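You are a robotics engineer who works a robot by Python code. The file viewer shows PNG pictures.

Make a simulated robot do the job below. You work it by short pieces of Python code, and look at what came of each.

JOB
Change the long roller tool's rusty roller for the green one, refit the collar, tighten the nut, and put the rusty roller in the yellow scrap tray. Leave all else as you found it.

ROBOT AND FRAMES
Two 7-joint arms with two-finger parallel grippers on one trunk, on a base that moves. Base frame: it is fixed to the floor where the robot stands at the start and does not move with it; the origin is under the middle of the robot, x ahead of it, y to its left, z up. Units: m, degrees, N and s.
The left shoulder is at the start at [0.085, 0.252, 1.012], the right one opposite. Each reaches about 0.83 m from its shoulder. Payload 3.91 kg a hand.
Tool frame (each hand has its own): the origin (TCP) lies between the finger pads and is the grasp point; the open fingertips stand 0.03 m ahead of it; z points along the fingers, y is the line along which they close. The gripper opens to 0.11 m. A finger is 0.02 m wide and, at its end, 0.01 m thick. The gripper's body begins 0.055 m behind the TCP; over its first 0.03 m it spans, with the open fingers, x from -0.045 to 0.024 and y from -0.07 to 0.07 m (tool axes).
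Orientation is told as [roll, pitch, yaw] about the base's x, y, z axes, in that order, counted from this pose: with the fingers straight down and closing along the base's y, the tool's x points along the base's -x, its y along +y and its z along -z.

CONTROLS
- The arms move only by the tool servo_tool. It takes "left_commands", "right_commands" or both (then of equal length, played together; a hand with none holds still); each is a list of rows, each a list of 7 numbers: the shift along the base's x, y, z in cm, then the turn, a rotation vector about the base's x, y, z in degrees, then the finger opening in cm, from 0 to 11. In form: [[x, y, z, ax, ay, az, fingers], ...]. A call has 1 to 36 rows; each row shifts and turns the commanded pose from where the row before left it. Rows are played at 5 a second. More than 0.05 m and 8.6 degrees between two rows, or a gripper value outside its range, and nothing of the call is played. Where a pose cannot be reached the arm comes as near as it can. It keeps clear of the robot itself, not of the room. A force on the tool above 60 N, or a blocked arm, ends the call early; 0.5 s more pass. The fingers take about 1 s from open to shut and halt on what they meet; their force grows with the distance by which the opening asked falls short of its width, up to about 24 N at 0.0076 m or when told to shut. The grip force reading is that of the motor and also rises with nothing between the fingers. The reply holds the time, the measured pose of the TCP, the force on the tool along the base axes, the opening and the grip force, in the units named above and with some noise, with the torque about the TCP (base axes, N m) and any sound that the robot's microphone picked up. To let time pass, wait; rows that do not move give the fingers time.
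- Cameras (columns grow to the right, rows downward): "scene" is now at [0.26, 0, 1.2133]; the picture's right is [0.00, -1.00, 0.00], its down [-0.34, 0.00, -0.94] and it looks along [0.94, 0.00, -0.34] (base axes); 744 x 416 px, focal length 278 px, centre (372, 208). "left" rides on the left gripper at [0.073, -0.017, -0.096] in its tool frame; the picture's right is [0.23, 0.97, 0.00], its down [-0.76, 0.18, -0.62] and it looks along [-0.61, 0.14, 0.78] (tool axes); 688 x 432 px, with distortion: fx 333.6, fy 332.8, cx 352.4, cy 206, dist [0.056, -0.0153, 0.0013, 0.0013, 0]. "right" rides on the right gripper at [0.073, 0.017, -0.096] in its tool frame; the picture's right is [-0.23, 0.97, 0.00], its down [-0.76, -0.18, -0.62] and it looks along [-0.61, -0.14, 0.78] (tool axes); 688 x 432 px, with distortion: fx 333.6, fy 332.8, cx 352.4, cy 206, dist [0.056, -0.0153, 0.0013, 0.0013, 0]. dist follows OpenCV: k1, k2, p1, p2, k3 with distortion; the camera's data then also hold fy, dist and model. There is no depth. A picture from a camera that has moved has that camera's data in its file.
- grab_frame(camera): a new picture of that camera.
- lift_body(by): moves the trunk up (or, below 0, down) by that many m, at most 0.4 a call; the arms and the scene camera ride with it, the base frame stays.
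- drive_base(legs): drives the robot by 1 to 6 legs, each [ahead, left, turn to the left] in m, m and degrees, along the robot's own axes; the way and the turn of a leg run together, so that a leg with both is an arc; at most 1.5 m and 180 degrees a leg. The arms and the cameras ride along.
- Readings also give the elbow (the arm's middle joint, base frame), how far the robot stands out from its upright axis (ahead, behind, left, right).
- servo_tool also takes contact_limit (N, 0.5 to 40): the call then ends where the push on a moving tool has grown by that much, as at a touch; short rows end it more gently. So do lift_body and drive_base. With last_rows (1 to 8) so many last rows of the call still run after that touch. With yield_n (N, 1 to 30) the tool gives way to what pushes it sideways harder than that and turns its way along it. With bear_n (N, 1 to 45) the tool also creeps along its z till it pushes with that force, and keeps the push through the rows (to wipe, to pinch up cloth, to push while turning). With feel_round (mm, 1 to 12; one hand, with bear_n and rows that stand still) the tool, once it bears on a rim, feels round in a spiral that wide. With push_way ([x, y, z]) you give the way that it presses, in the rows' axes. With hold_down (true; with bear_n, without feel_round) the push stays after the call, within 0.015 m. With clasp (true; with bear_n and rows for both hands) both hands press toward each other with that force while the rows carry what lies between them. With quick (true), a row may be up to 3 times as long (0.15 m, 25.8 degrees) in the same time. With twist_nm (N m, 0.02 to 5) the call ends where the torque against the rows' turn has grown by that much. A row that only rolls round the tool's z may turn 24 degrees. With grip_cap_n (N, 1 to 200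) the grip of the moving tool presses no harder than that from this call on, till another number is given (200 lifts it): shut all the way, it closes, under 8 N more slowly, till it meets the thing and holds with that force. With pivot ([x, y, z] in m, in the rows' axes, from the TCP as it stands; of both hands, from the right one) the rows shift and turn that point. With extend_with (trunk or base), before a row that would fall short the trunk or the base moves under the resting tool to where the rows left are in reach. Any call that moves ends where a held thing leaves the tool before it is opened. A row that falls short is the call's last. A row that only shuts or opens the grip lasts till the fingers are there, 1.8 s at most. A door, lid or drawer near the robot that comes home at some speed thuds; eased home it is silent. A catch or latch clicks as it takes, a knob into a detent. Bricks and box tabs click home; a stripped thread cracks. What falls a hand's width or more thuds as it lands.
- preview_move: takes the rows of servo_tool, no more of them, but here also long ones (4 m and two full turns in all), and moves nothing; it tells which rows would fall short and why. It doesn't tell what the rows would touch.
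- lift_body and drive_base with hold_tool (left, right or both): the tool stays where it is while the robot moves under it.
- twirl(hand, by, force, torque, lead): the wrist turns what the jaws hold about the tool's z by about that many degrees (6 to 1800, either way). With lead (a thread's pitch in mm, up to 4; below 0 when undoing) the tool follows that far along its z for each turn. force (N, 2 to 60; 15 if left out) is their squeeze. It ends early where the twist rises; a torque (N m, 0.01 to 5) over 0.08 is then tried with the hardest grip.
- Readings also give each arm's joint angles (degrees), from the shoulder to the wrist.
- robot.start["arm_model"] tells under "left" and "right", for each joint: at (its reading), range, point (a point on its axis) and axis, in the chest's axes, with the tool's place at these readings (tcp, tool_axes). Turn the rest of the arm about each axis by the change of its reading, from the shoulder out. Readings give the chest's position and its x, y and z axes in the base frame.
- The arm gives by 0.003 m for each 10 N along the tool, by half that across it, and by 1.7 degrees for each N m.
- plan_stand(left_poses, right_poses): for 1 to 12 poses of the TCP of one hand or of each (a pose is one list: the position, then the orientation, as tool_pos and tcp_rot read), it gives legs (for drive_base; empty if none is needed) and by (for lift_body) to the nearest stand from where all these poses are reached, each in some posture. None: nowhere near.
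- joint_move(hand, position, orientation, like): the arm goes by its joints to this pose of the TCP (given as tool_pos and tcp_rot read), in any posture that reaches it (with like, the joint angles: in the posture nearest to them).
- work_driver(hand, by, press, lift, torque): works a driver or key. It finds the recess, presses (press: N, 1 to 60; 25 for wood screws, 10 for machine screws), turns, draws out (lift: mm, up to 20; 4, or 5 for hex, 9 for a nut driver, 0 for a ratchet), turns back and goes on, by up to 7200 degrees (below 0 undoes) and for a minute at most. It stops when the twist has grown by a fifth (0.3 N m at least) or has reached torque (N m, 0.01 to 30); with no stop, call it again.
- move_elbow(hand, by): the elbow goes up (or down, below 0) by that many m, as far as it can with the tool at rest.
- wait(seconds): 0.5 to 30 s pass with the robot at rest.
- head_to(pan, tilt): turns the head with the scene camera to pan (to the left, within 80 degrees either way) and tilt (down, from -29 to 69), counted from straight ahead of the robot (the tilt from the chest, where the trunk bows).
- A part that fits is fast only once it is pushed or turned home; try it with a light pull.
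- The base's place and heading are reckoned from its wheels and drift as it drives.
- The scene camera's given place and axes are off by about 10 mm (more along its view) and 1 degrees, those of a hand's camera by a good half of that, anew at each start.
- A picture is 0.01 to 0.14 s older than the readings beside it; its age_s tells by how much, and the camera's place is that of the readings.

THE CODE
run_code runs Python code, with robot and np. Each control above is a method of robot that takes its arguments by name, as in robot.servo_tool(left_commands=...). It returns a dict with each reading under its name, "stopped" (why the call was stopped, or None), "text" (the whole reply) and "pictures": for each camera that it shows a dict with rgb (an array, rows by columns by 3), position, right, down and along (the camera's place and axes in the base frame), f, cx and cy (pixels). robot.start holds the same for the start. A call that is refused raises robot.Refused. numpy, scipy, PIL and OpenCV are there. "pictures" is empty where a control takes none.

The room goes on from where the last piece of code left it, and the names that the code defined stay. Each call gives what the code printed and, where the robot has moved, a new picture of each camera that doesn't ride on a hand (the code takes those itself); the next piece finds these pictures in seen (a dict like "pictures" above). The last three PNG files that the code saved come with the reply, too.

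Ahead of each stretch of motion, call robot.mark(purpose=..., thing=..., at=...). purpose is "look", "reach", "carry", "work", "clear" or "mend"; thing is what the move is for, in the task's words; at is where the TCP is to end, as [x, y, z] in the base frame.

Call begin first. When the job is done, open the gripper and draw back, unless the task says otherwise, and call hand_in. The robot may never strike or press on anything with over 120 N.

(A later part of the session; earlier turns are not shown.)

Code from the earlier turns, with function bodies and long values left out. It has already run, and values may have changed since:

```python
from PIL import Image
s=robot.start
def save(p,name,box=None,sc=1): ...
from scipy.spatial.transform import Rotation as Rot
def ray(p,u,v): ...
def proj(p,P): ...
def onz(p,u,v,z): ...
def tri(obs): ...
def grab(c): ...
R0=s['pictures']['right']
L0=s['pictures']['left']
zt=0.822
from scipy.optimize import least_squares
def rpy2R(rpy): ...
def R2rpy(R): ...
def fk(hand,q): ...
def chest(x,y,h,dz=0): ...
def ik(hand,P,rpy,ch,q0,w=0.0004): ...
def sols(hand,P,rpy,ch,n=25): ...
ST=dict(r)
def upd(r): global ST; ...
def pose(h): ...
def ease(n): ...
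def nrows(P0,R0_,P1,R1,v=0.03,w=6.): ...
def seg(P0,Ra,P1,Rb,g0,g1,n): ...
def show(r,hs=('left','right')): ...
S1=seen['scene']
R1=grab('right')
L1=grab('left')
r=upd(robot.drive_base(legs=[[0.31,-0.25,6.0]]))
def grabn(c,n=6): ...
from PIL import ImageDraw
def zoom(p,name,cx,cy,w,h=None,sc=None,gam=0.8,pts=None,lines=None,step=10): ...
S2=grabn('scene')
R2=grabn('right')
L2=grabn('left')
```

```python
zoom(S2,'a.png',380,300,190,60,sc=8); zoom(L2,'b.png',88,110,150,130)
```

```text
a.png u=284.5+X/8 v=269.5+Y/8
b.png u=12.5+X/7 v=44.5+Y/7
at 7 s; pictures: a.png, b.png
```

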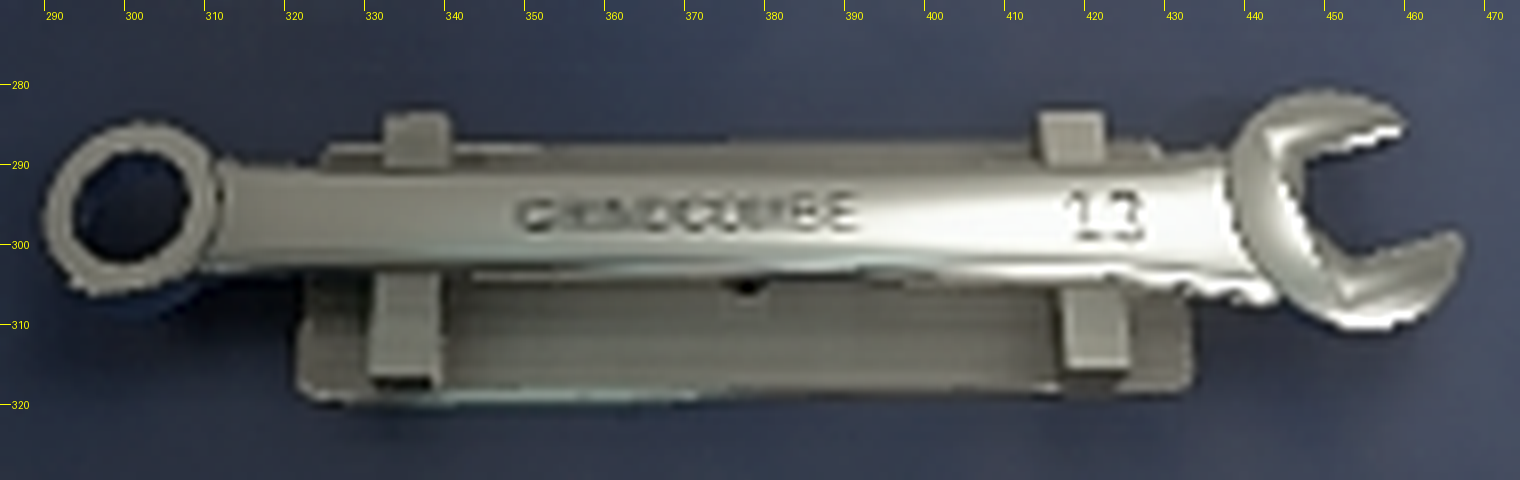

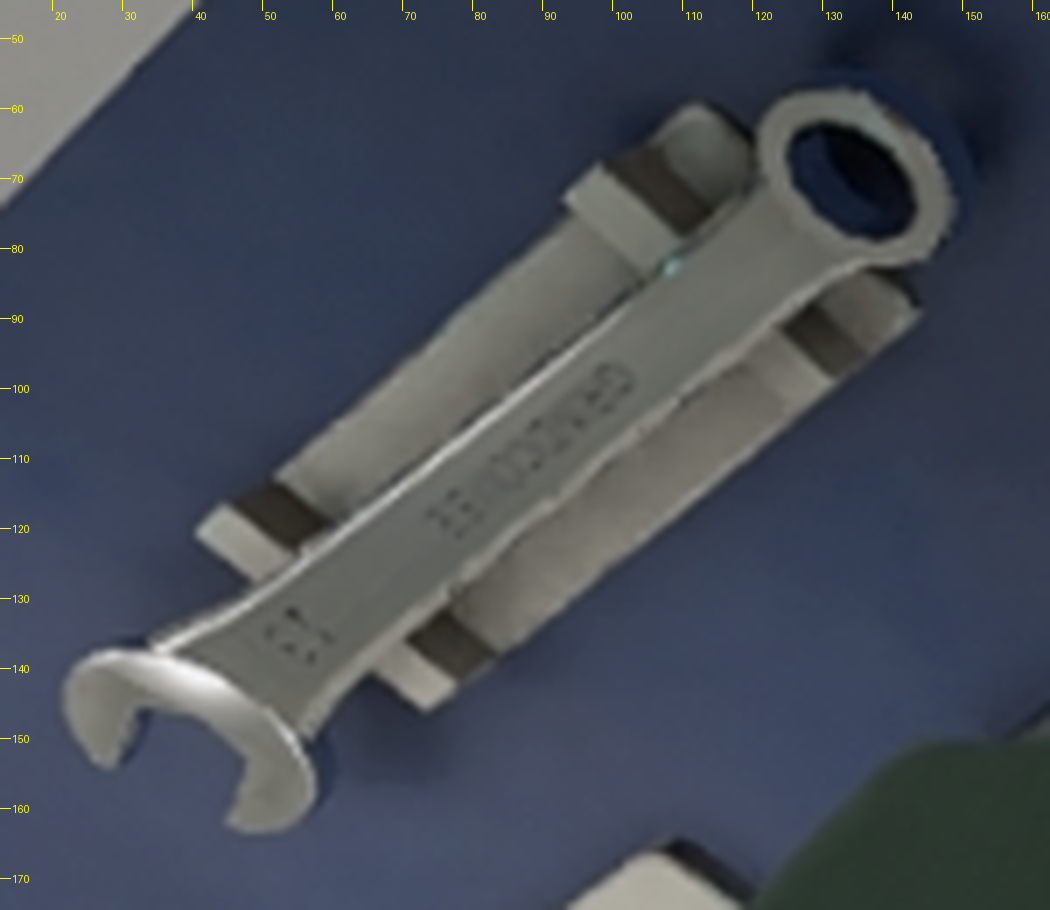

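```python
robot.mark(purpose="reach",thing="working height for the wrench and the nut",at=list(ST['left_tool_pos']))
r=upd(robot.lift_body(by=0.22,hold_tool='both')); print(r['text'])
S3=grabn('scene')
```

```text
clock: 11.0
left_tool_pos: [0.7158, 0.0363, 1.0798]
left_tcp_rot: [-0.3, 0.2, -39.1]
left_contact_force: [-0.7, -0.6, 1.2]
left_torque: [0.02, -0.02, -0.01]
left_opening: 0.1101
left_grip_force: 0.1
left_joint angles: [112.2, 49.3, -95.3, 114.0, 96.5, -89.1, 19.1]
left_elbow: [0.5274, 0.2795, 1.2736]
right_tool_pos: [0.7852, -0.3989, 1.0788]
right_tcp_rot: [0.0, 0.2, 35.8]
right_contact_force: [0.6, 0.6, -0.4]
right_torque: [0.01, 0.04, 0.02]
right_opening: 0.1098
right_grip_force: 0.1
right_joint angles: [-36.9, 145.1, 42.2, 108.9, 116.7, -61.9, 23.6]
right_elbow: [0.6232, -0.6203, 1.4039]
trunk travel left (down, up): [-0.492, 0.022]
robot x, y, heading: [0.322, -0.229, 6.3]
stands out: [0.495, 0.28, 0.551, 0.505]
chest position: [0.3266, -0.2268, 1.243]
chest axes: [[0.9684, 0.1049, -0.2264], [-0.1077, 0.9942, 0.0], [0.2251, 0.0244, 0.974]]
head pan, tilt: [0.0, 54.1]
at 11 s; pictures: scene
```

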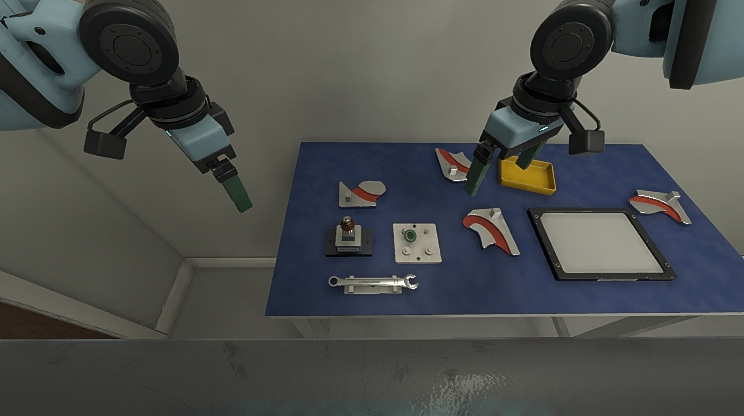

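```python
R3=grabn('right');L3=grabn('left')
for p in (S3,R3,L3): print(p['position'],p['right'],p['along'])
zoom(S3,'a.png',385,255,130,95,sc=11); zoom(R3,'b.png',540,100,296,200,sc=5); zoom(L3,'c.png',140,150,270,210,sc=5)
```

```text
[ 0.4472 -0.214   1.3969] [ 0.1077 -0.9942  0.    ] [ 0.5832  0.0632 -0.8099]
[ 0.7175 -0.4272  1.1758] [-0.3888  0.9214 -0.0007] [ 0.5724  0.2409 -0.7838]
[0.6491 0.0688 1.1752] [ 0.4368  0.8996 -0.0047] [ 0.5567 -0.2745 -0.7841]
a.png u=319.5+X/11 v=207.5+Y/11
b.png u=391.5+X/5 v=-0.5+Y/5
c.png u=4.5+X/5 v=44.5+Y/5
at 11 s; pictures: a.png, b.png, c.png
```

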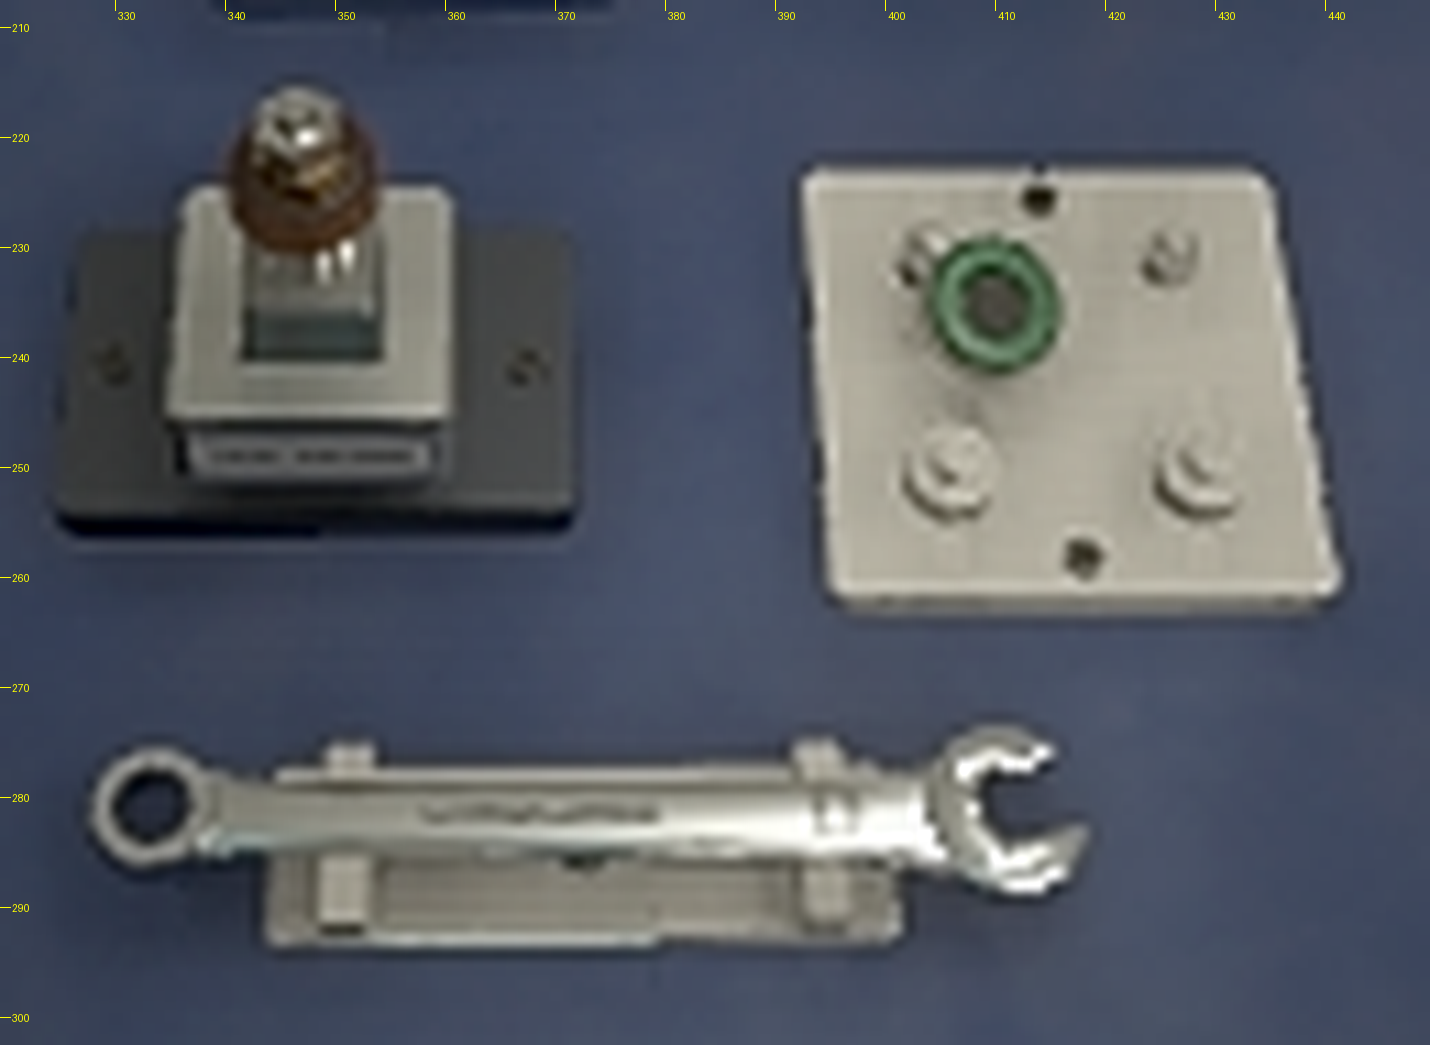

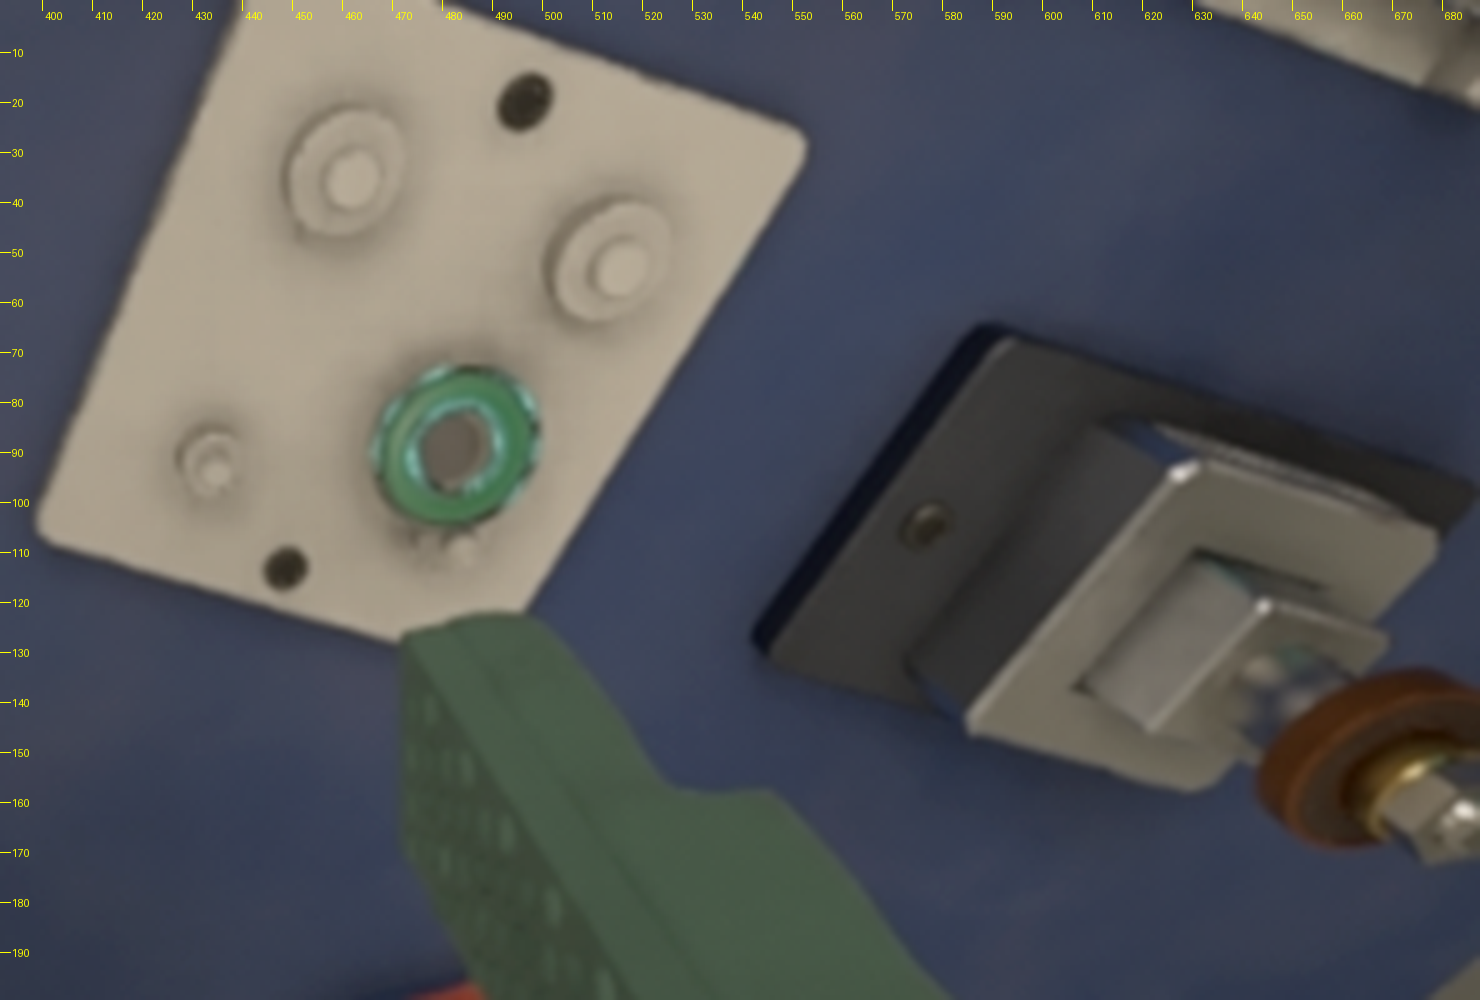

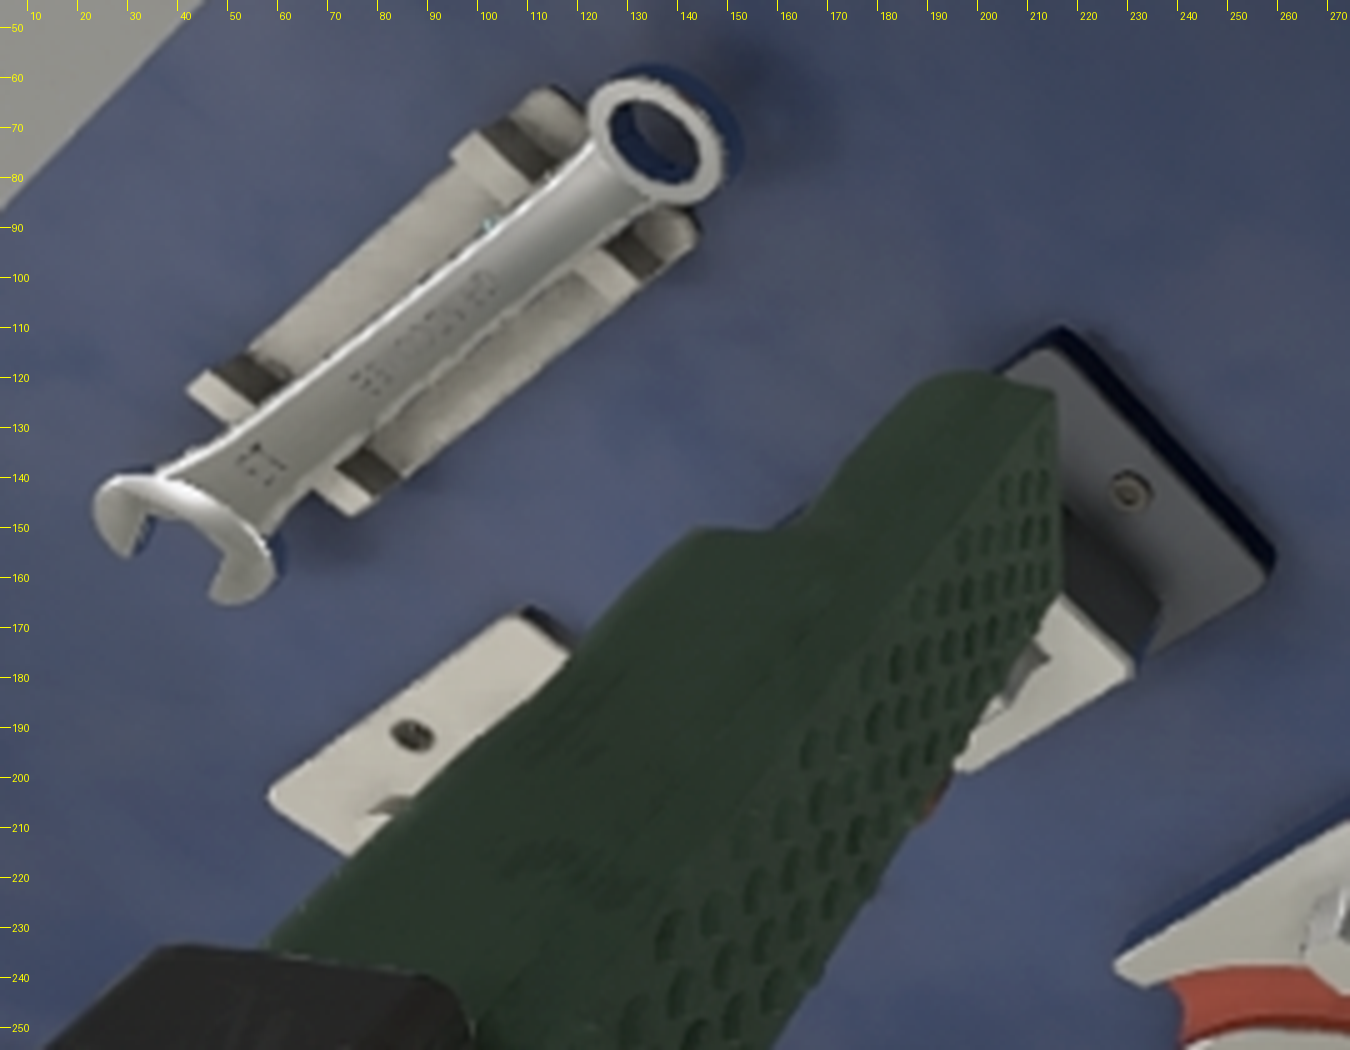

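```python
VIEWS={};OBS=[]
def addv(name,p,cam,sp=0.0003,sr=0.08): VIEWS[name]=dict(p=p,cam=cam,sp=sp,sr=sr)
def addo(v,org,sc,sig=0.5,**k):
    for n,(X,Y) in k.items():
        OBS[:]=[o for o in OBS if not(o[0]==v and o[1]==n)]
        OBS.append((v,n,org[0]+X/sc,org[1]+Y/sc,sig))
def corr(p,m,e=None):
    Rc=np.stack([p['right'],p['down'],p['along']],1); U,_,Vt=np.linalg.svd(Rc); Rc=U@Vt
    pos=np.array(p['position'])+Rc@m[:3]; Rc=Rc@Rot.from_rotvec(m[3:]).as_matrix()
    if e is not None: pos=pos+e[:3]; Rc=Rot.from_rotvec(e[3:]).as_matrix()@Rc
    q=dict(p); q.update(position=pos,right=Rc[:,0],down=Rc[:,1],along=Rc[:,2]); return q
def fproj(p,P):
    P=np.atleast_2d(np.array(P,float))-p['position']
    z=P@p['along'];x=P@p['right']/z;y=P@p['down']/z
    if 'dist' in p:
        k1,k2,p1,p2,k3=p['dist'];r2=x*x+y*y;f=1+k1*r2+k2*r2*r2
        x,y=x*f+2*p1*x*y+p2*(r2+2*x*x),y*f+p1*(r2+2*y*y)+2*p2*x*y
    return np.stack([p['cx']+p['f']*x,p['cy']+p.get('fy',p['f'])*y],1)
MNT={c:np.zeros(6) for c in ('scene','left','right')};PT={};VE={}
EXTRA=[]
def BA(verbose=True):
    cams=list(MNT);vs=list(VIEWS)
    names=[n for n in dict.fromkeys(o[1] for o in OBS) if sum(o[1]==n for o in OBS)>1]
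    ob={v:[o for o in OBS if o[0]==v and o[1] in names] for v in vs}
    X0=[tri([(VIEWS[o[0]]['p'],o[2],o[3]) for o in OBS if o[1]==n])[0] for n in names]
    x0=np.r_[np.concatenate([MNT[c] for c in cams]),np.zeros(6*len(vs)),np.ravel(X0)]
    def un(x): return x[:18].reshape(3,6),x[18:18+6*len(vs)].reshape(-1,6),x[18+6*len(vs):].reshape(-1,3)
    def f(x,det=False):
        M,E,X=un(x);res=[];D={}
        for i,v in enumerate(vs):
            V=VIEWS[v];o=ob[v]
            if o:
                q=corr(V['p'],M[cams.index(V['cam'])],E[i])
                d=fproj(q,X[[names.index(a[1]) for a in o]])-np.array([a[2:4] for a in o]);D[v]=d
                res.append((d/np.array([a[4] for a in o])[:,None]).ravel())
            res.append(E[i]/np.r_[[V['sp']]*3,[np.radians(V['sr'])]*3])
        for i,c in enumerate(cams):
            k=1.8 if c=='scene' else 1
            res.append(M[i]/(k*np.r_[0.003,0.003,0.005,[np.radians(0.45)]*3]))
        for g in EXTRA: res.append(g(dict(zip(cams,M)),dict(zip(names,X))))
        return D if det else np.concatenate(res)
    o=least_squares(f,x0,x_scale=0.001,loss='soft_l1',f_scale=2.0)
    M,E,X=un(o.x); sd=np.sqrt(np.diag(np.linalg.inv(o.jac.T@o.jac)));sM,sE,sX=un(sd)
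    for i,c in enumerate(cams): MNT[c]=M[i]; print(c,(M[i][:3]*1000).round(2),np.degrees(M[i][3:]).round(2),'+-',(sM[i][:3]*1000).round(2),np.degrees(sM[i][3:]).round(2))
    for i,n in enumerate(names):
        PT[n]=X[i]
        if verbose: print(n,X[i],(sX[i]*1000).round(1))
    D=f(o.x,True)
    for i,v in enumerate(vs):
        VE[v]=E[i]
        if verbose and v in D: print(v,(E[i][:3]*1000).round(1),np.degrees(E[i][3:]).round(2),{a[1]:round(float(np.linalg.norm(d)),1) for a,d in zip(ob[v],D[v])})
def cv(v): return corr(VIEWS[v]['p'],MNT[VIEWS[v]['cam']],VE.get(v))
addv('S2',S2,'scene',0.002,0.2);addv('S3',S3,'scene');addv('R3',R3,'right');addv('L3',L3,'left')
addo('S2',(399.5,179.5),10,scF=(482,172),scN=(605,723),pegNL=(390,562),pegNR=(812,557),green=(440,317))
addo('S2',(281.5,159.5),11,hL=(208,668),hR=(946,668))
addo('S2',(281.5,159.5),11,sig=1,nut=(497,143))
addo('S2',(284.5,269.5),8,ring=(132,207),jawF=(1402,126),jawN=(1460,234),bLF=(385,114),bRF=(1102,113),bLN=(371,375),bRN=(1130,369))
addo('S3',(319.5,207.5),11,scF=(1039,198),scN=(1083,557),green=(995,305),hL=(113,364),hR=(526,367),ring=(152,804),jawF=(1052,748),jawN=(1086,828),bLF=(327,743),bRF=(838,741),bLN=(319,923),bRN=(848,921))
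addo('S3',(319.5,207.5),11,sig=1,nut=(298,123))
addo('R3',(391.5,-0.5),5,scF=(286,568),scN=(525,101),pegNL=(620,268),pegNR=(352,178),green=(456,446),hR=(927,524))
addo('R3',(391.5,-0.5),5,sig=1.5,nut=(1455,826))
addo('L3',(4.5,44.5),5,scN=(412,735),hL=(1129,491),ring=(655,141),jawN=(130,556),jawF=(209,593),bLN=(470,132),bRN=(186,388),bRF=(351,517),bLF=(641,284))
BA()
```

```text
scene [ 6.12 -2.29  8.29] [ 0.27  1.39 -0.27] +- [4.23 3.77 4.43] [0.34 0.39 0.38]
left [ 0.92  0.85 -5.5 ] [-0.12 -0.03  0.03] +- [2.78 2.63 4.24] [0.39 0.38 0.35]
right [ 0.97 -1.82  1.89] [ 0.06  0.08 -0.16] +- [2.77 2.7  3.94] [0.4  0.42 0.37]
scF [ 0.7998 -0.2921  0.867 ] [3.6 3.1 4.9]
scN [ 0.7198 -0.301   0.8675] [3.3 3.  4.5]
pegNL [ 0.7332 -0.2751  0.8764] [3.3 3.  4.5]
pegNR [ 0.7386 -0.3233  0.8773] [3.3 3.  4.6]
green [ 0.7668 -0.2823  0.8783] [3.4 3.  4.6]
hL [ 0.738  -0.1132  0.8731] [3.2 3.  4.3]
hR [ 0.7477 -0.1923  0.8716] [3.5 3.  4.7]
nut [ 0.7449 -0.1522  0.9535] [3.5 3.1 4.3]
ring [ 0.6481 -0.1379  0.8809] [3.2 3.  4.1]
jawF [ 0.6756 -0.2937  0.8782] [3.3 3.1 4.4]
jawN [ 0.663  -0.3     0.8772] [3.3 3.1 4.4]
bLF [ 0.6653 -0.1653  0.8744] [3.2 3.  4.1]
bRF [ 0.6757 -0.2566  0.8736] [3.2 3.1 4.3]
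bLN [ 0.6335 -0.1694  0.8747] [3.2 3.1 4.1]
bRN [ 0.6439 -0.2598  0.8732] [3.3 3.1 4.3]
S2 [-0.  -0.2 -0.4] [-0.05  0.05  0.01] {'scF': 0.1, 'scN': 0.2, 'pegNL': 0.2, 'pegNR': 0.0, 'green': 0.1, 'hL': 0.3, 'hR': 0.4, 'nut': 0.5, 'ring': 0.1, 'jawF': 0.2, 'jawN': 0.1, 'bLF': 0.1, 'bRF': 0.3, 'bLN': 0.1, 'bRN': 0.1}
S3 [ 0. -0.  0.] [-0.   -0.01 -0.  ] {'scF': 0.1, 'scN': 0.1, 'green': 0.0, 'hL': 0.1, 'hR': 0.4, 'ring': 0.2, 'jawF': 0.5, 'jawN': 0.1, 'bLF': 0.2, 'bRF': 0.2, 'bLN': 0.4, 'bRN': 0.2, 'nut': 0.3}
R3 [-0.  0. -0.] [-0.    0.    0.01] {'scF': 0.1, 'scN': 0.1, 'pegNL': 0.1, 'pegNR': 0.0, 'green': 0.1, 'hR': 0.1, 'nut': 1.3}
L3 [0. 0. 0.] [-0. -0. -0.] {'scN': 0.1, 'hL': 0.2, 'ring': 0.1, 'jawN': 0.0, 'jawF': 0.5, 'bLN': 0.3, 'bRN': 0.2, 'bRF': 0.2, 'bLF': 0.1}
at 11 s; pictures: none, as the robot has not moved
```

```python
def toolpts(h,pts,ps=None):
    P,R=ps or pose(h); return P+np.atleast_2d(pts)@R.T
def fingerlines(h,p,op,w=0.01):
    return [fproj(p,toolpts(h,[[w,sy*op/2,0],[w,sy*op/2,0.03],[-w,sy*op/2,0.03],[-w,sy*op/2,0]])) for sy in (-1,1)]
def pair(ims,name):
    W=sum(i.width for i in ims);H=max(i.height for i in ims);o=Image.new('RGB',(W,H));x=0
    for i in ims:o.paste(i,(x,0));x+=i.width
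    o.save(name)
ln=fingerlines('left',L3,0.11);pair([zoom(L3,None,180,180,120,140,6,gam=0.55,lines=ln),zoom(L3,None,495,230,120,140,6,gam=0.55,lines=ln)],'a.png')
ln=fingerlines('right',R3,0.11);pair([zoom(R3,None,180,235,120,140,6,gam=0.55,lines=ln),zoom(R3,None,515,180,120,140,6,gam=0.55,lines=ln)],'b.png')
for h,p in (('left',L3),('right',R3)):
    P,R=pose(h);print(R.T@(p['position']-P),R.T@p['right'],R.T@p['down'],R.T@p['along'])
```

```text
[ 0.0726 -0.0173 -0.0951] [0.2284 0.9736 0.0004] [-0.7605  0.1787 -0.6243] [-0.6079  0.1422  0.7812]
[ 0.0718  0.0166 -0.0967] [-0.2236  0.9747 -0.0001] [-0.7619 -0.1749 -0.6237] [-0.6079 -0.1394  0.7817]
at 11 s; pictures: a.png, b.png
```

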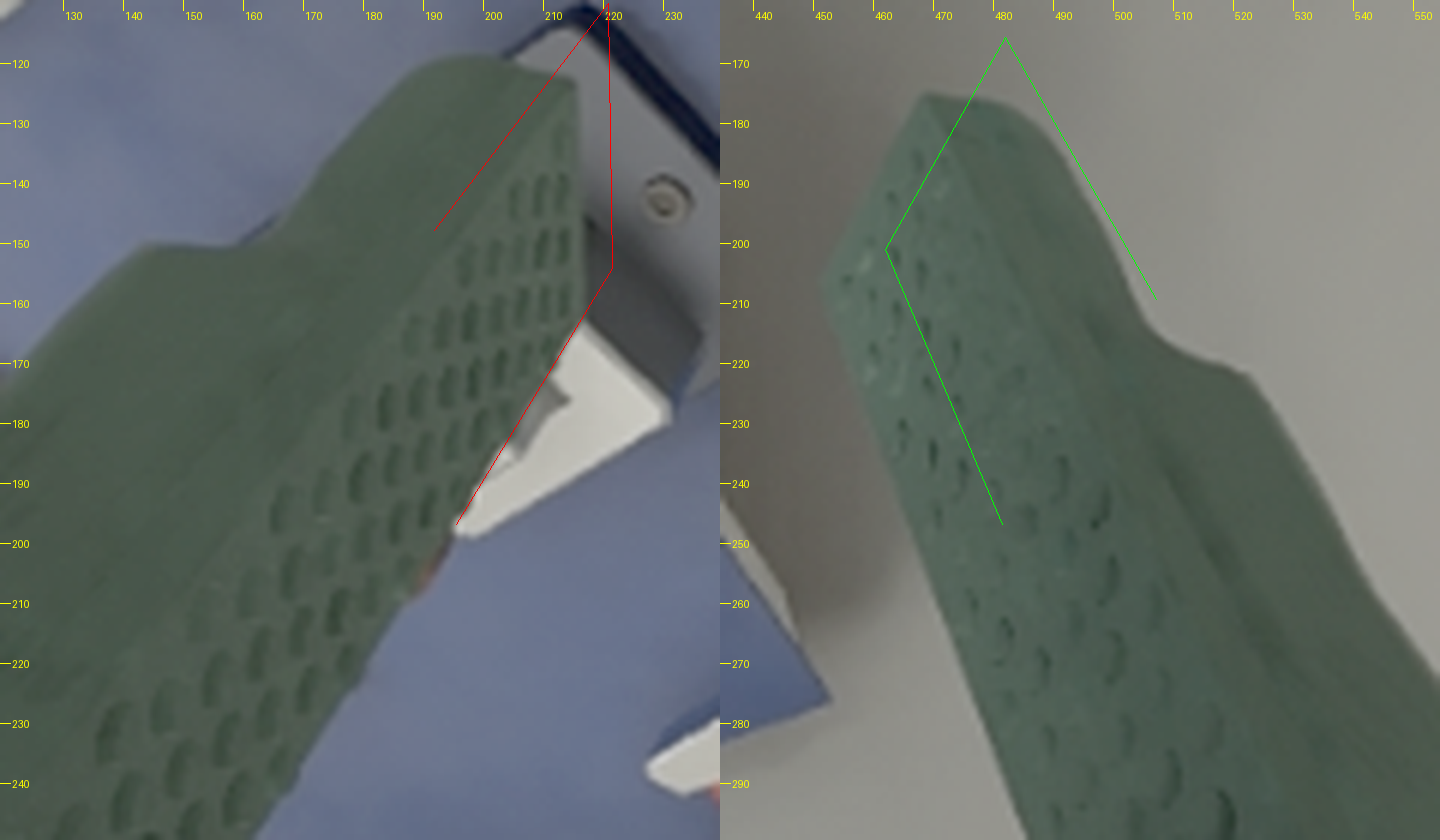

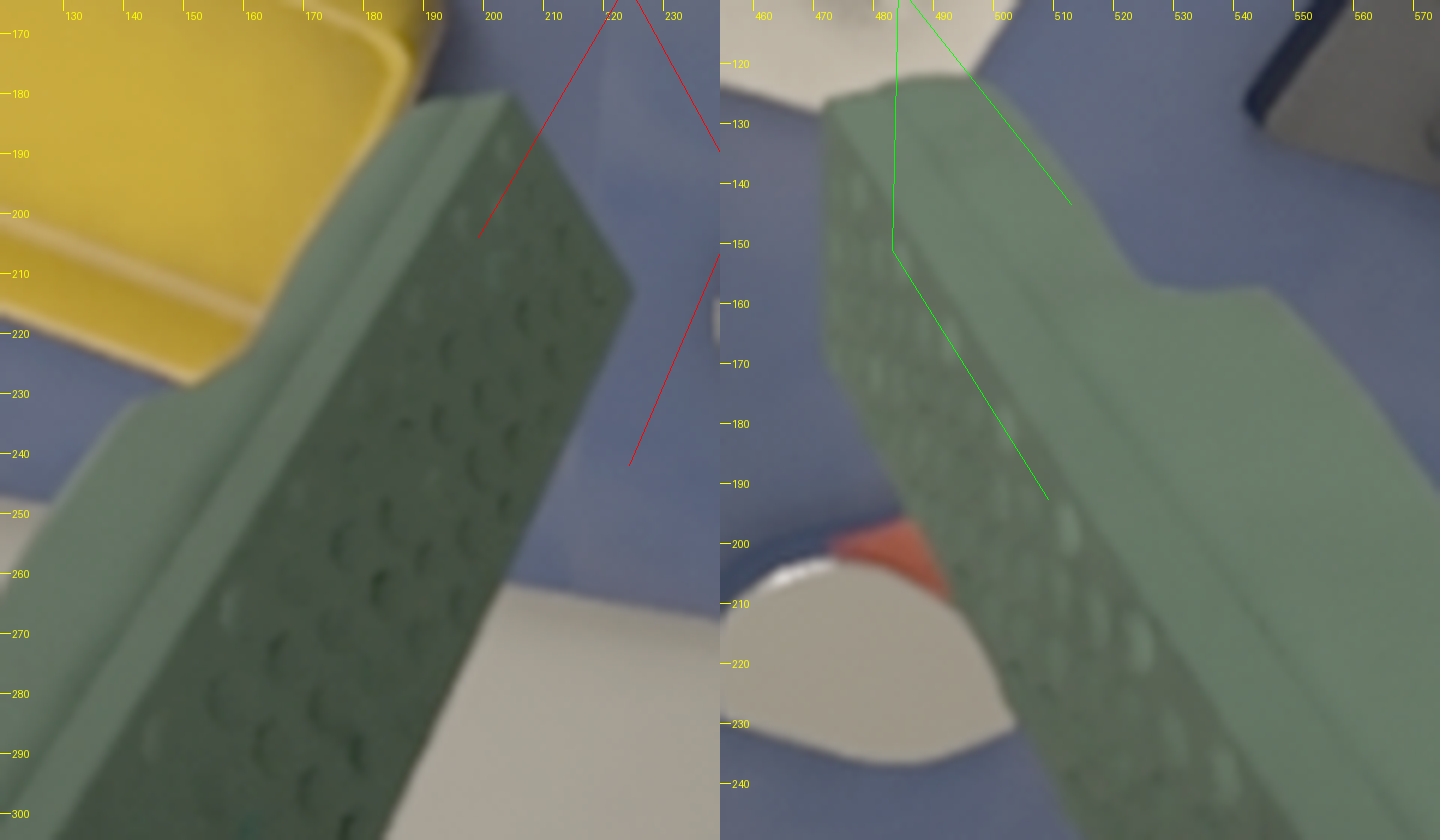

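```python
r=robot.grab_frame(camera='right');print(r['text'],r['taken'])
for i in range(3):
    p=grab('right');print(np.array(p['position']).tolist(),np.array(p['along']).tolist())
def rel(p,P,rpy):
    R=rpy2R(rpy);return R.T@(p['position']-np.array(P)),R.T@p['right'],R.T@p['along']
print(rel(R0,s['right_tool_pos'],s['right_tcp_rot']))
print(rel(R1,[0.4425, -0.2196, 1.0806],[-0.1, 0.2, 29.8]))
print(rel(R2,[0.7886, -0.4001, 1.0793],[0.0, 0.2, 35.8]))
print(rel(R3,ST['right_tool_pos'],ST['right_tcp_rot']))
print(rel(L0,s['left_tool_pos'],s['left_tcp_rot']))
print(rel(L1,[0.4187, 0.2212, 1.0812],[-0.3, 0.1, -45.2]))
print(rel(L2,[0.7175, 0.0351, 1.0812],[-0.3, 0.2, -39.1]))
print(rel(L3,ST['left_tool_pos'],ST['left_tcp_rot']))
def chnow(): return np.array(ST['chest position']),np.array(ST['chest axes']).T
for h in ('left','right'):
    cp,cR=chnow();p,R,_=fk(h,np.array(ST[h+'_joint angles']));print(cR@p+cp,R2rpy(cR@R),ST[h+'_tool_pos'],ST[h+'_tcp_rot'])
```

```text
taken 
[0.7175, -0.4272, 1.1758] [0.5724, 0.2409, -0.7838]
[0.7175, -0.4272, 1.1758] [0.5724, 0.2409, -0.7838]
[0.7175, -0.4272, 1.1758] [0.5724, 0.2409, -0.7838]
(array([ 0.0708,  0.0173, -0.0963]), array([-0.2268,  0.974 ,  0.    ]), array([-0.6073, -0.1413,  0.7818]))
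(array([ 0.0734,  0.0171, -0.0945]), array([-0.2275,  0.9738,  0.0002]), array([-0.6086, -0.1424,  0.7805]))
(array([ 0.0737,  0.0176, -0.0961]), array([-0.2248,  0.9744, -0.0015]), array([-0.6073, -0.1389,  0.7822]))
(array([ 0.0718,  0.0166, -0.0967]), array([-0.2236,  0.9747, -0.0001]), array([-0.6079, -0.1394,  0.7817]))
(array([ 0.0728, -0.0179, -0.0977]), array([ 0.2255,  0.9742, -0.0006]), array([-0.6057,  0.1406,  0.7831]))
(array([ 0.0714, -0.0176, -0.0965]), array([0.2265, 0.974 , 0.0003]), array([-0.6067,  0.1408,  0.7823]))
(array([ 0.073 , -0.0167, -0.095 ]), array([0.2292, 0.9734, 0.0004]), array([-0.6068,  0.1426,  0.7821]))
(array([ 0.0726, -0.0173, -0.0951]), array([0.2284, 0.9736, 0.0004]), array([-0.6079,  0.1422,  0.7812]))
[0.7156 0.0368 1.0819] [ -0.3912   0.1534 -39.081 ] [0.7158, 0.0363, 1.0798] [-0.3, 0.2, -39.1]
[ 0.7857 -0.3985  1.0807] [-0.0444  0.1828 35.9214] [0.7852, -0.3989, 1.0788] [0.0, 0.2, 35.8]
at 11 s; pictures: none, as the robot has not moved
```

```python
def nomcam(h):
    sg=1 if h=='right' else -1
    p=dict(R3); p.pop('rgb')
    p.update(position=np.array([0.0727,0.0172*sg,-0.096]),right=np.array([-0.2266*sg,0.974,0]),down=np.array([-0.7616,-0.1772*sg,-0.6234]),along=np.array([-0.6072,-0.1413*sg,0.7819]))
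    return p
FOBS=[('left',0.11,1,-1,215.3,122.5),('left',0.11,-1,-1,217.3,160.3),('left',0.11,1,1,468.7,174.8),('left',0.11,-1,1,451.2,205.8),
('right',0.11,1,-1,204.5,179.5),('right',0.11,-1,-1,225.5,213.3),('right',0.11,1,1,471.7,126.7),('right',0.11,-1,1,471.7,168.7)]
FP=np.array([0.009,0.027])
def BA(verbose=True):
    global FP
    cams=list(MNT);vs=list(VIEWS)
    names=[n for n in dict.fromkeys(o[1] for o in OBS) if sum(o[1]==n for o in OBS)>1]
    ob={v:[o for o in OBS if o[0]==v and o[1] in names] for v in vs}
    X0=[PT[n] if n in PT else tri([(cv(o[0]),o[2],o[3]) for o in OBS if o[1]==n])[0] for n in names]
    x0=np.r_[np.concatenate([MNT[c] for c in cams]),np.concatenate([VE.get(v,np.zeros(6)) for v in vs]),np.ravel(X0),FP]
    def un(x): return x[:18].reshape(3,6),x[18:18+6*len(vs)].reshape(-1,6),x[18+6*len(vs):-2].reshape(-1,3),x[-2:]
    cache={}
    def f(x,det=False):
        M,E,X,fp=un(x);res=[];D={}
        for i,v in enumerate(vs):
            V=VIEWS[v];o=ob[v]
            if o:
                m=M[cams.index(V['cam'])];key=(v,m.tobytes(),E[i].tobytes())
                if key not in cache: cache[key]=corr(V['p'],m,E[i])
                d=fproj(cache[key],X[[names.index(a[1]) for a in o]])-np.array([a[2:4] for a in o]);D[v]=d
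                res.append((d/np.array([a[4] for a in o])[:,None]).ravel())
            res.append(E[i]/np.r_[[V['sp']]*3,[np.radians(V['sr'])]*3])
        for i,c in enumerate(cams):
            k=1.8 if c=='scene' else 1
            res.append(M[i]/(k*np.r_[0.0035,0.0035,0.006,[np.radians(0.5)]*3]))
        tc={h:corr(nomcam(h),M[cams.index(h)]) for h in ('left','right')}
        d=np.array([fproj(tc[h],[sx*fp[0],sy*op/2,fp[1]])[0]-[u,v] for h,op,sx,sy,u,v in FOBS]);D['F']=d
        res.append(d.ravel()/0.6); res.append((fp-[0.0095,0.029])/[0.001,0.002])
        for g in EXTRA: res.append(g(dict(zip(cams,M)),dict(zip(names,X))))
        return D if det else np.concatenate(res)
    o=least_squares(f,x0,x_scale=0.001,loss='soft_l1',f_scale=2.0,max_nfev=25)
    M,E,X,FP=un(o.x); sd=np.sqrt(np.diag(np.linalg.inv(o.jac.T@o.jac)));sM,sE,sX,sF=un(sd)
    for i,c in enumerate(cams): MNT[c]=M[i]; print(c,(M[i][:3]*1000).round(2),np.degrees(M[i][3:]).round(2),'+-',(sM[i][:3]*1000).round(2),np.degrees(sM[i][3:]).round(2))
    D=f(o.x,True);print('finger',FP,sF,np.linalg.norm(D['F'],axis=1).round(1))
    for i,n in enumerate(names):
        PT[n]=X[i]
        if verbose: print(n,X[i],(sX[i]*1000).round(1))
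    for i,v in enumerate(vs):
        VE[v]=E[i]
        if verbose and v in D: print(v,(E[i][:3]*1000).round(1),np.degrees(E[i][3:]).round(2),'rms %.2f'%np.sqrt((D[v]**2).mean()),{a[1]:round(float(np.linalg.norm(d)),1) for a,d in zip(ob[v],D[v]) if np.linalg.norm(d)>0.7})
def tcam(h): return corr(nomcam(h),MNT[h])
for v in ('S3','R3','L3'): VIEWS[v].update(sp=0.0008,sr=0.15)
BA()
```

```text
scene [4.56 0.26 9.23] [ 0.18  1.25 -0.34] +- [3.95 3.58 2.92] [0.38 0.43 0.29]
left [ 4.73 -1.5  -5.71] [ 0.08 -0.3  -0.13] +- [1.07 1.46 1.49] [0.38 0.35 0.16]
right [ 6.29 -5.65  3.04] [-0.1   0.08 -0.36] +- [1.19 1.47 1.49] [0.4  0.42 0.15]
finger [0.0094 0.0277] [0.0001 0.0018] [0.7 0.9 0.5 0.3 0.5 0.5 0.2 0.5]
scF [ 0.7962 -0.289   0.8662] [2.  1.6 3.8]
scN [ 0.7169 -0.2982  0.8666] [1.6 1.5 3.4]
pegNL [ 0.7301 -0.2724  0.8755] [1.7 1.6 3.4]
pegNR [ 0.7354 -0.3202  0.8764] [1.6 1.5 3.5]
green [ 0.7634 -0.2794  0.8775] [1.7 1.6 3.5]
hL [ 0.7356 -0.1107  0.8706] [1.4 1.6 3. ]
hR [ 0.7444 -0.19    0.8705] [1.9 1.8 3.6]
nut [ 0.7413 -0.1502  0.9523] [1.9 1.9 3.3]
ring [ 0.6455 -0.1357  0.8787] [1.4 1.7 2.8]
jawF [ 0.6728 -0.291   0.8773] [1.6 1.8 3.3]
jawN [ 0.6602 -0.2973  0.8765] [1.6 1.8 3.3]
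bLF [ 0.6627 -0.1631  0.8724] [1.4 1.8 2.8]
bRF [ 0.6729 -0.2542  0.8723] [1.5 1.8 3.1]
bLN [ 0.6308 -0.1672  0.8728] [1.4 1.8 2.8]
bRN [ 0.6411 -0.2574  0.8722] [1.5 1.8 3.1]
S2 [-0.4  0.  -0.1] [-0.04  0.04  0.01] rms 0.14 {}
S3 [ 0.1 -0.1 -0. ] [-0.   -0.03 -0.01] rms 0.17 {}
R3 [0.2 0.  0. ] [ 0.02 -0.05 -0.03] rms 0.20 {}
L3 [-0.2  0.   0. ] [ 0.    0.05 -0.04] rms 0.14 {}
at 11 s; pictures: none, as the robot has not moved
```

```python
ch=chnow()
print('tray',[onz(cv('S2'),u,v,0.882) for u,v in ((571,94),(654,106),(675,144),(579,128))])
def best(hand,P,rpy,n=14):
    o=sols(hand,P,rpy,ch,n);res=[]
    for mg,q,el in o:
        q=q.copy()
        if q[5]>0: q[4]=(q[4]+360)%360-180;q[5]*=-1;q[6]=(q[6]+360)%360-180
        res.append((q,el))
    res.sort(key=lambda a:a[1][2]); print(hand,P,rpy)
    for q,el in res[::2]: print('   ',q.round(),el.round(2))
best('right',[0.741,-0.15,0.975],[0,0,66])
best('right',[0.735,-0.30,0.905],[0,0,66])
best('left',[0.65,-0.19,0.895],[0,0,-83.5])
best('left',[0.66,-0.10,0.975],[0,0,-30])
```

```text
tray [array([ 1.0371, -0.5115,  0.882 ]), array([ 1.0189, -0.6412,  0.882 ]), array([ 0.9218, -0.6246,  0.882 ]), array([ 0.9422, -0.4938,  0.882 ])]
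right [0.741, -0.15, 0.975] [0, 0, 66]
    [  67.    0.  -58.   90.   49. -115.    9.] [ 0.65 -0.42  1.05]
    [  67.    0.  -58.   90.   49. -115.    9.] [ 0.65 -0.42  1.05]
    [ 105.    6. -104.   90.   92.  -76.   23.] [ 0.71 -0.45  1.24]
right [0.735, -0.3, 0.905] [0, 0, 66]
    [  48.   19.  -46.  108.   41. -115.   -4.] [ 0.58 -0.54  0.99]
    [  62.   29.  -66.  108.   57. -102.    8.] [ 0.63 -0.59  1.05]
    [  98.   30. -110.  108.   79.  -70.   20.] [ 0.69 -0.58  1.2 ]
left [0.65, -0.19, 0.895] [0, 0, -83.5]
    [  49.    8.  -61.  108.   39. -115.  -16.] [0.52 0.07 0.98]
    [  58.   12.  -71.  108.   49. -108.   -8.] [0.55 0.09 1.01]
    [  89.   14. -103.  108.   71.  -80.    8.] [0.63 0.11 1.15]
left [0.66, -0.1, 0.975] [0, 0, -30]
    [  63.   24.  -60.  120.   62. -115.   44.] [0.56 0.17 1.05]
    [ 105.   29. -106.  120.   84.  -76.   56.] [0.61 0.19 1.24]
at 11 s; pictures: none, as the robot has not moved
```

```python
LOG=[]
q,e,el,mg=ik('right',[0.75,-0.335,1.03],[0,0,66],ch,np.array([100,25,-100,105,85,-80,20.]));print(q.round(),e,el,mg)
qa=np.array(ST['right_joint angles'])
for t in np.linspace(0,1,6):
    p,R,pts=fk('right',qa+(q-qa)*t);print((ch[1]@p+ch[0]).round(3),R2rpy(ch[1]@R).round(),(ch[1]@pts[3]+ch[0]).round(2))
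robot.mark(purpose="reach",thing="the nut",at=[0.75,-0.335,1.03])
r=upd(robot.joint_move(hand='right',position=[0.75,-0.335,1.03],orientation=[0,0,66],like=[float(a) for a in q]));show(r);print(r['chest position'],r['chest axes'])
R4=grabn('right');save(R4,'r.png',sc=2)
```

```text
[106.  39. -97. 113.  90. -84.  14.] 8.346161813719978e-07 [ 0.6684 -0.6313  1.2497] 30.56976596605864
[ 0.786 -0.398  1.081] [-0.  0. 36.] [ 0.62 -0.62  1.4 ]
[ 0.785 -0.609  1.13 ] [-4. -6. 13.] [ 0.5  -0.74  1.41]
[ 0.738 -0.672  1.073] [ 9. -6.  2.] [ 0.43 -0.8   1.31]
[ 0.741 -0.577  1.004] [22. -5. 11.] [ 0.47 -0.79  1.2 ]
[ 0.752 -0.426  1.001] [21. -7. 37.] [ 0.58 -0.73  1.17]
[ 0.75  -0.335  1.03 ] [-0.  0. 66.] [ 0.67 -0.63  1.25]
Traceback (most recent call last):
  File "code20", line 8, in <module>
    r=upd(robot.joint_move(hand='right',position=[0.75,-0.335,1.03],orientation=[0,0,66],like=[float(a) for a in q]));show(r);print(r['chest position'],r['chest axes'])
          ~~~~~~~~~~~~~~~~^^^^^^^^^^^^^^^^^^^^^^^^^^^^^^^^^^^^^^^^^^^^^^^^^^^^^^^^^^^^^^^^^^^^^^^^^^^^^^^^^^^^^^^^^^
Refused: it found no way there; nothing moved
at 11 s; pictures: scene
```

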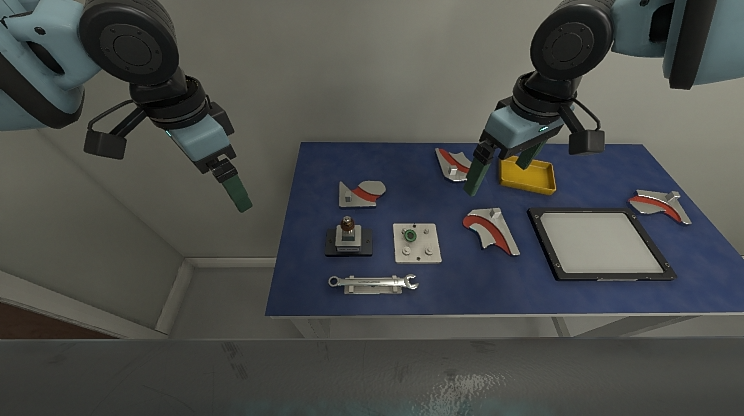

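```python
def segd(p,a,b):
    t=np.clip((p-a)@(b-a)/((b-a)@(b-a)),0,1);return np.linalg.norm(p-a-t*(b-a))
for P,yaw,q0 in (([0.74,-0.50,1.06],45,[100,50,-100,105,85,-80,20.]),([0.72,-0.48,1.06],50,[80,50,-80,105,85,-80,20.]),([0.74,-0.45,1.06],50,[80,50,-80,105,85,-80,20.]),([0.74,-0.45,1.06],50,[50,50,-50,105,85,-100,20.])):
    q,e,el,mg=ik('right',P,[0,0,yaw],ch,np.array(q0));
    path=[ch[1]@fk('right',qa+(q-qa)*t)[0]+ch[0] for t in np.linspace(0,1,21)]
    print(P,q.round(),round(e,4),el.round(2),'dev',max(segd(p,path[0],path[-1]) for p in path),'zmin',min(p[2] for p in path))
```

```text
[0.74, -0.5, 1.06] [109.  67. -95. 121.  92. -89.  15.] 0.0 [ 0.56 -0.75  1.25] dev 0.20159743822623785 zmin 1.0393467046306857
[0.72, -0.48, 1.06] [ 92.  65. -75. 125.  89. -97.  16.] 0.0 [ 0.57 -0.75  1.21] dev 0.19919045868417162 zmin 1.0437587843921623
[0.74, -0.45, 1.06] [ 93.  59. -76. 121.  88. -97.  18.] 0.0 [ 0.6  -0.72  1.21] dev 0.2302569902424924 zmin 1.0357836897896293
[0.74, -0.45, 1.06] [  70.   51.  -47.  121.   80. -114.   16.] 0.0 [ 0.6  -0.7   1.13] dev 0.22361401759260557 zmin 1.0332674908636208
at 11 s; pictures: none, as the robot has not moved
```

```python
P=[0.735,-0.53,1.06]
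q,e,el,mg=ik('right',P,[0,0,45],ch,np.array([75,55,-70,115,85,-85,20.]))
path=[ch[1]@fk('right',qa+(q-qa)*t)[0]+ch[0] for t in np.linspace(0,1,21)]
print(q.round(),el,max(segd(p,path[0],path[-1]) for p in path),min(p[2] for p in path))
robot.mark(purpose="reach",thing="the nut (arm posture that reaches it)",at=P)
r=upd(robot.joint_move(hand='right',position=P,orientation=[0,0,45],like=[float(a) for a in q]));show(r);print(r['chest position'],r['chest axes'])
CMD={'right':[np.array(P),rpy2R([0,0,45]),11.],'left':[*pose('left'),11.]}
def plan(h,wps,n=None,v=0.03,w=6.):
    P0,Ra,g0=CMD[h];rows=[]
    for P1,rp,g1 in wps:
        P1=np.array(P1,float);Rb=Ra if rp is None else (rpy2R(rp) if np.ndim(rp)==1 else rp);g1=g0 if g1 is None else g1
        rows+=seg(P0,Ra,P1,Rb,g0,g1,n or nrows(P0,Ra,P1,Rb,v,w));P0,Ra,g0=P1,Rb,g1
    return rows
def run(left=None,right=None,quiet=False,**kw):
    a={}
    if left is not None:a['left_commands']=left
    if right is not None:a['right_commands']=right
    r=upd(robot.servo_tool(**a,**kw));hs=[]
    for h,rows in (('left',left),('right',right)):
        if rows is None: continue
        hs.append(h);P0,Ra,g=CMD[h]
        for w_ in rows: P0=P0+np.array(w_[:3])/100;Ra=Rot.from_rotvec(np.radians(w_[3:6])).as_matrix()@Ra;g=w_[6]
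        if r['stopped'] or any(k in kw for k in ('bear_n','yield_n','pivot')): P0,Ra=pose(h)
        CMD[h]=[P0,Ra,g]
    show(r,hs)
    for h in hs:
        cp,cR=chnow();p,R,_=fk(h,np.array(ST[h+'_joint angles']));print('  cmd',CMD[h][0],R2rpy(CMD[h][1]).round(2),'fk',cR@p+cp,R2rpy(cR@R).round(2),'chest',cp)
    LOG.append({k:v for k,v in r.items() if k!='pictures'})
    return r
rl=plan('left',[([0.655,-0.13,1.0],[0,0,-83.5],9)],n=9);rr=plan('right',[([0.75,-0.335,1.03],[0,0,66],8)],n=9)
print(robot.preview_move(left_commands=rl,right_commands=rr)['text'])
```

```text
[ 83.  70. -65. 121.  88. -99.  11.] [ 0.5384 -0.7636  1.2044] 0.1663111126688876 1.050560649480917
t 15.9 stopped: None
left [0.7159, 0.0364, 1.08] [-0.3, 0.1, -39.1] F [-0.1, -0.4, 0.2] T [-0.01, -0.02, 0.0] open 0.1101 grip 0.1 q [111.4, 49.1, -95.8, 113.5, 96.1, -88.7, 18.8]
right [0.7348, -0.5302, 1.0605] [0.0, -0.3, 45.0] F [-0.2, -0.1, -0.1] T [0.02, -0.04, 0.02] open 0.1098 grip 0.0 q [79.4, 69.7, -61.4, 121.2, 86.8, -99.7, 10.4]
[0.325, -0.2275, 1.2455] [[0.9712, 0.1052, -0.2136], [-0.1077, 0.9942, 0.0], [0.2123, 0.023, 0.9769]]
every row is in reach
at 16 s; pictures: scene
```

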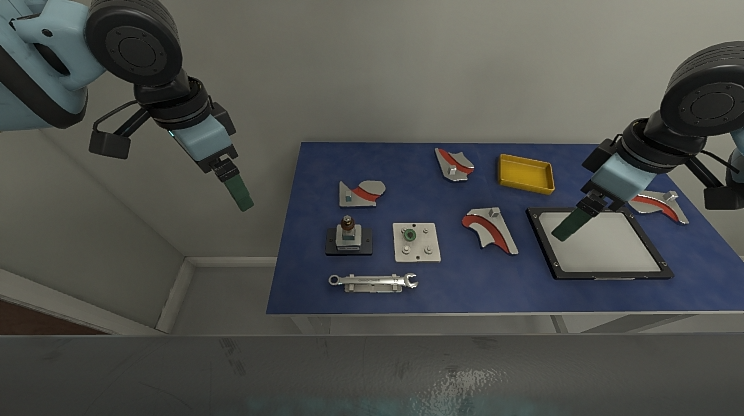

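```python
def snap(name,cam,n=6):
    p=grabn(cam,n);addv(name,p,cam,0.0008,0.15)
    if cam!='scene':
        cp,cR=chnow();a,R,_=fk(cam,np.array(ST[cam+'_joint angles']))
        VIEWS[name].update(read=pose(cam),cmd=(CMD[cam][0].copy(),CMD[cam][1].copy()),fk=(cR@a+cp,cR@R),op=ST[cam+'_opening'])
    return p
R4=snap('R4','right');
robot.mark(purpose="reach",thing="the wrench",at=[0.655,-0.13,1.0])
r=run(left=rl,right=rr)
R5=snap('R5','right');L5=snap('L5','left');save(R5,'r.png',sc=2);save(L5,'l.png',sc=2)
```

```text
t 19.1 stopped: None
left [0.6554, -0.129, 0.9996] [0.0, 0.2, -83.3] F [0.5, -0.3, 0.2] T [0.0, 0.0, -0.02] open 0.0911 grip 0.1 q [102.8, 25.0, -99.5, 119.3, 85.6, -82.0, 5.0]
right [0.749, -0.3361, 1.0285] [-0.1, 0.0, 65.8] F [-0.3, -0.7, 0.5] T [0.01, -0.02, 0.01] open 0.0793 grip 0.0 q [86.8, 37.9, -74.6, 112.9, 80.7, -100.1, 12.9]
  > left joints allow a turn about the tool's z of: [170.0, -170.0]
  > right joints allow a turn about the tool's z of: [160.0, -180.0]
  cmd [ 0.655 -0.13   1.   ] [  0.    0.  -83.5] fk [ 0.6549 -0.1298  0.9997] [  0.09   0.29 -83.41] chest [ 0.324  -0.2277  1.2437]
  cmd [ 0.75  -0.335  1.03 ] [ 0.  0. 66.] fk [ 0.749  -0.3363  1.0292] [-0.07  0.24 65.82] chest [ 0.324  -0.2277  1.2437]
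at 19 s; pictures: scene, r.png, l.png
```

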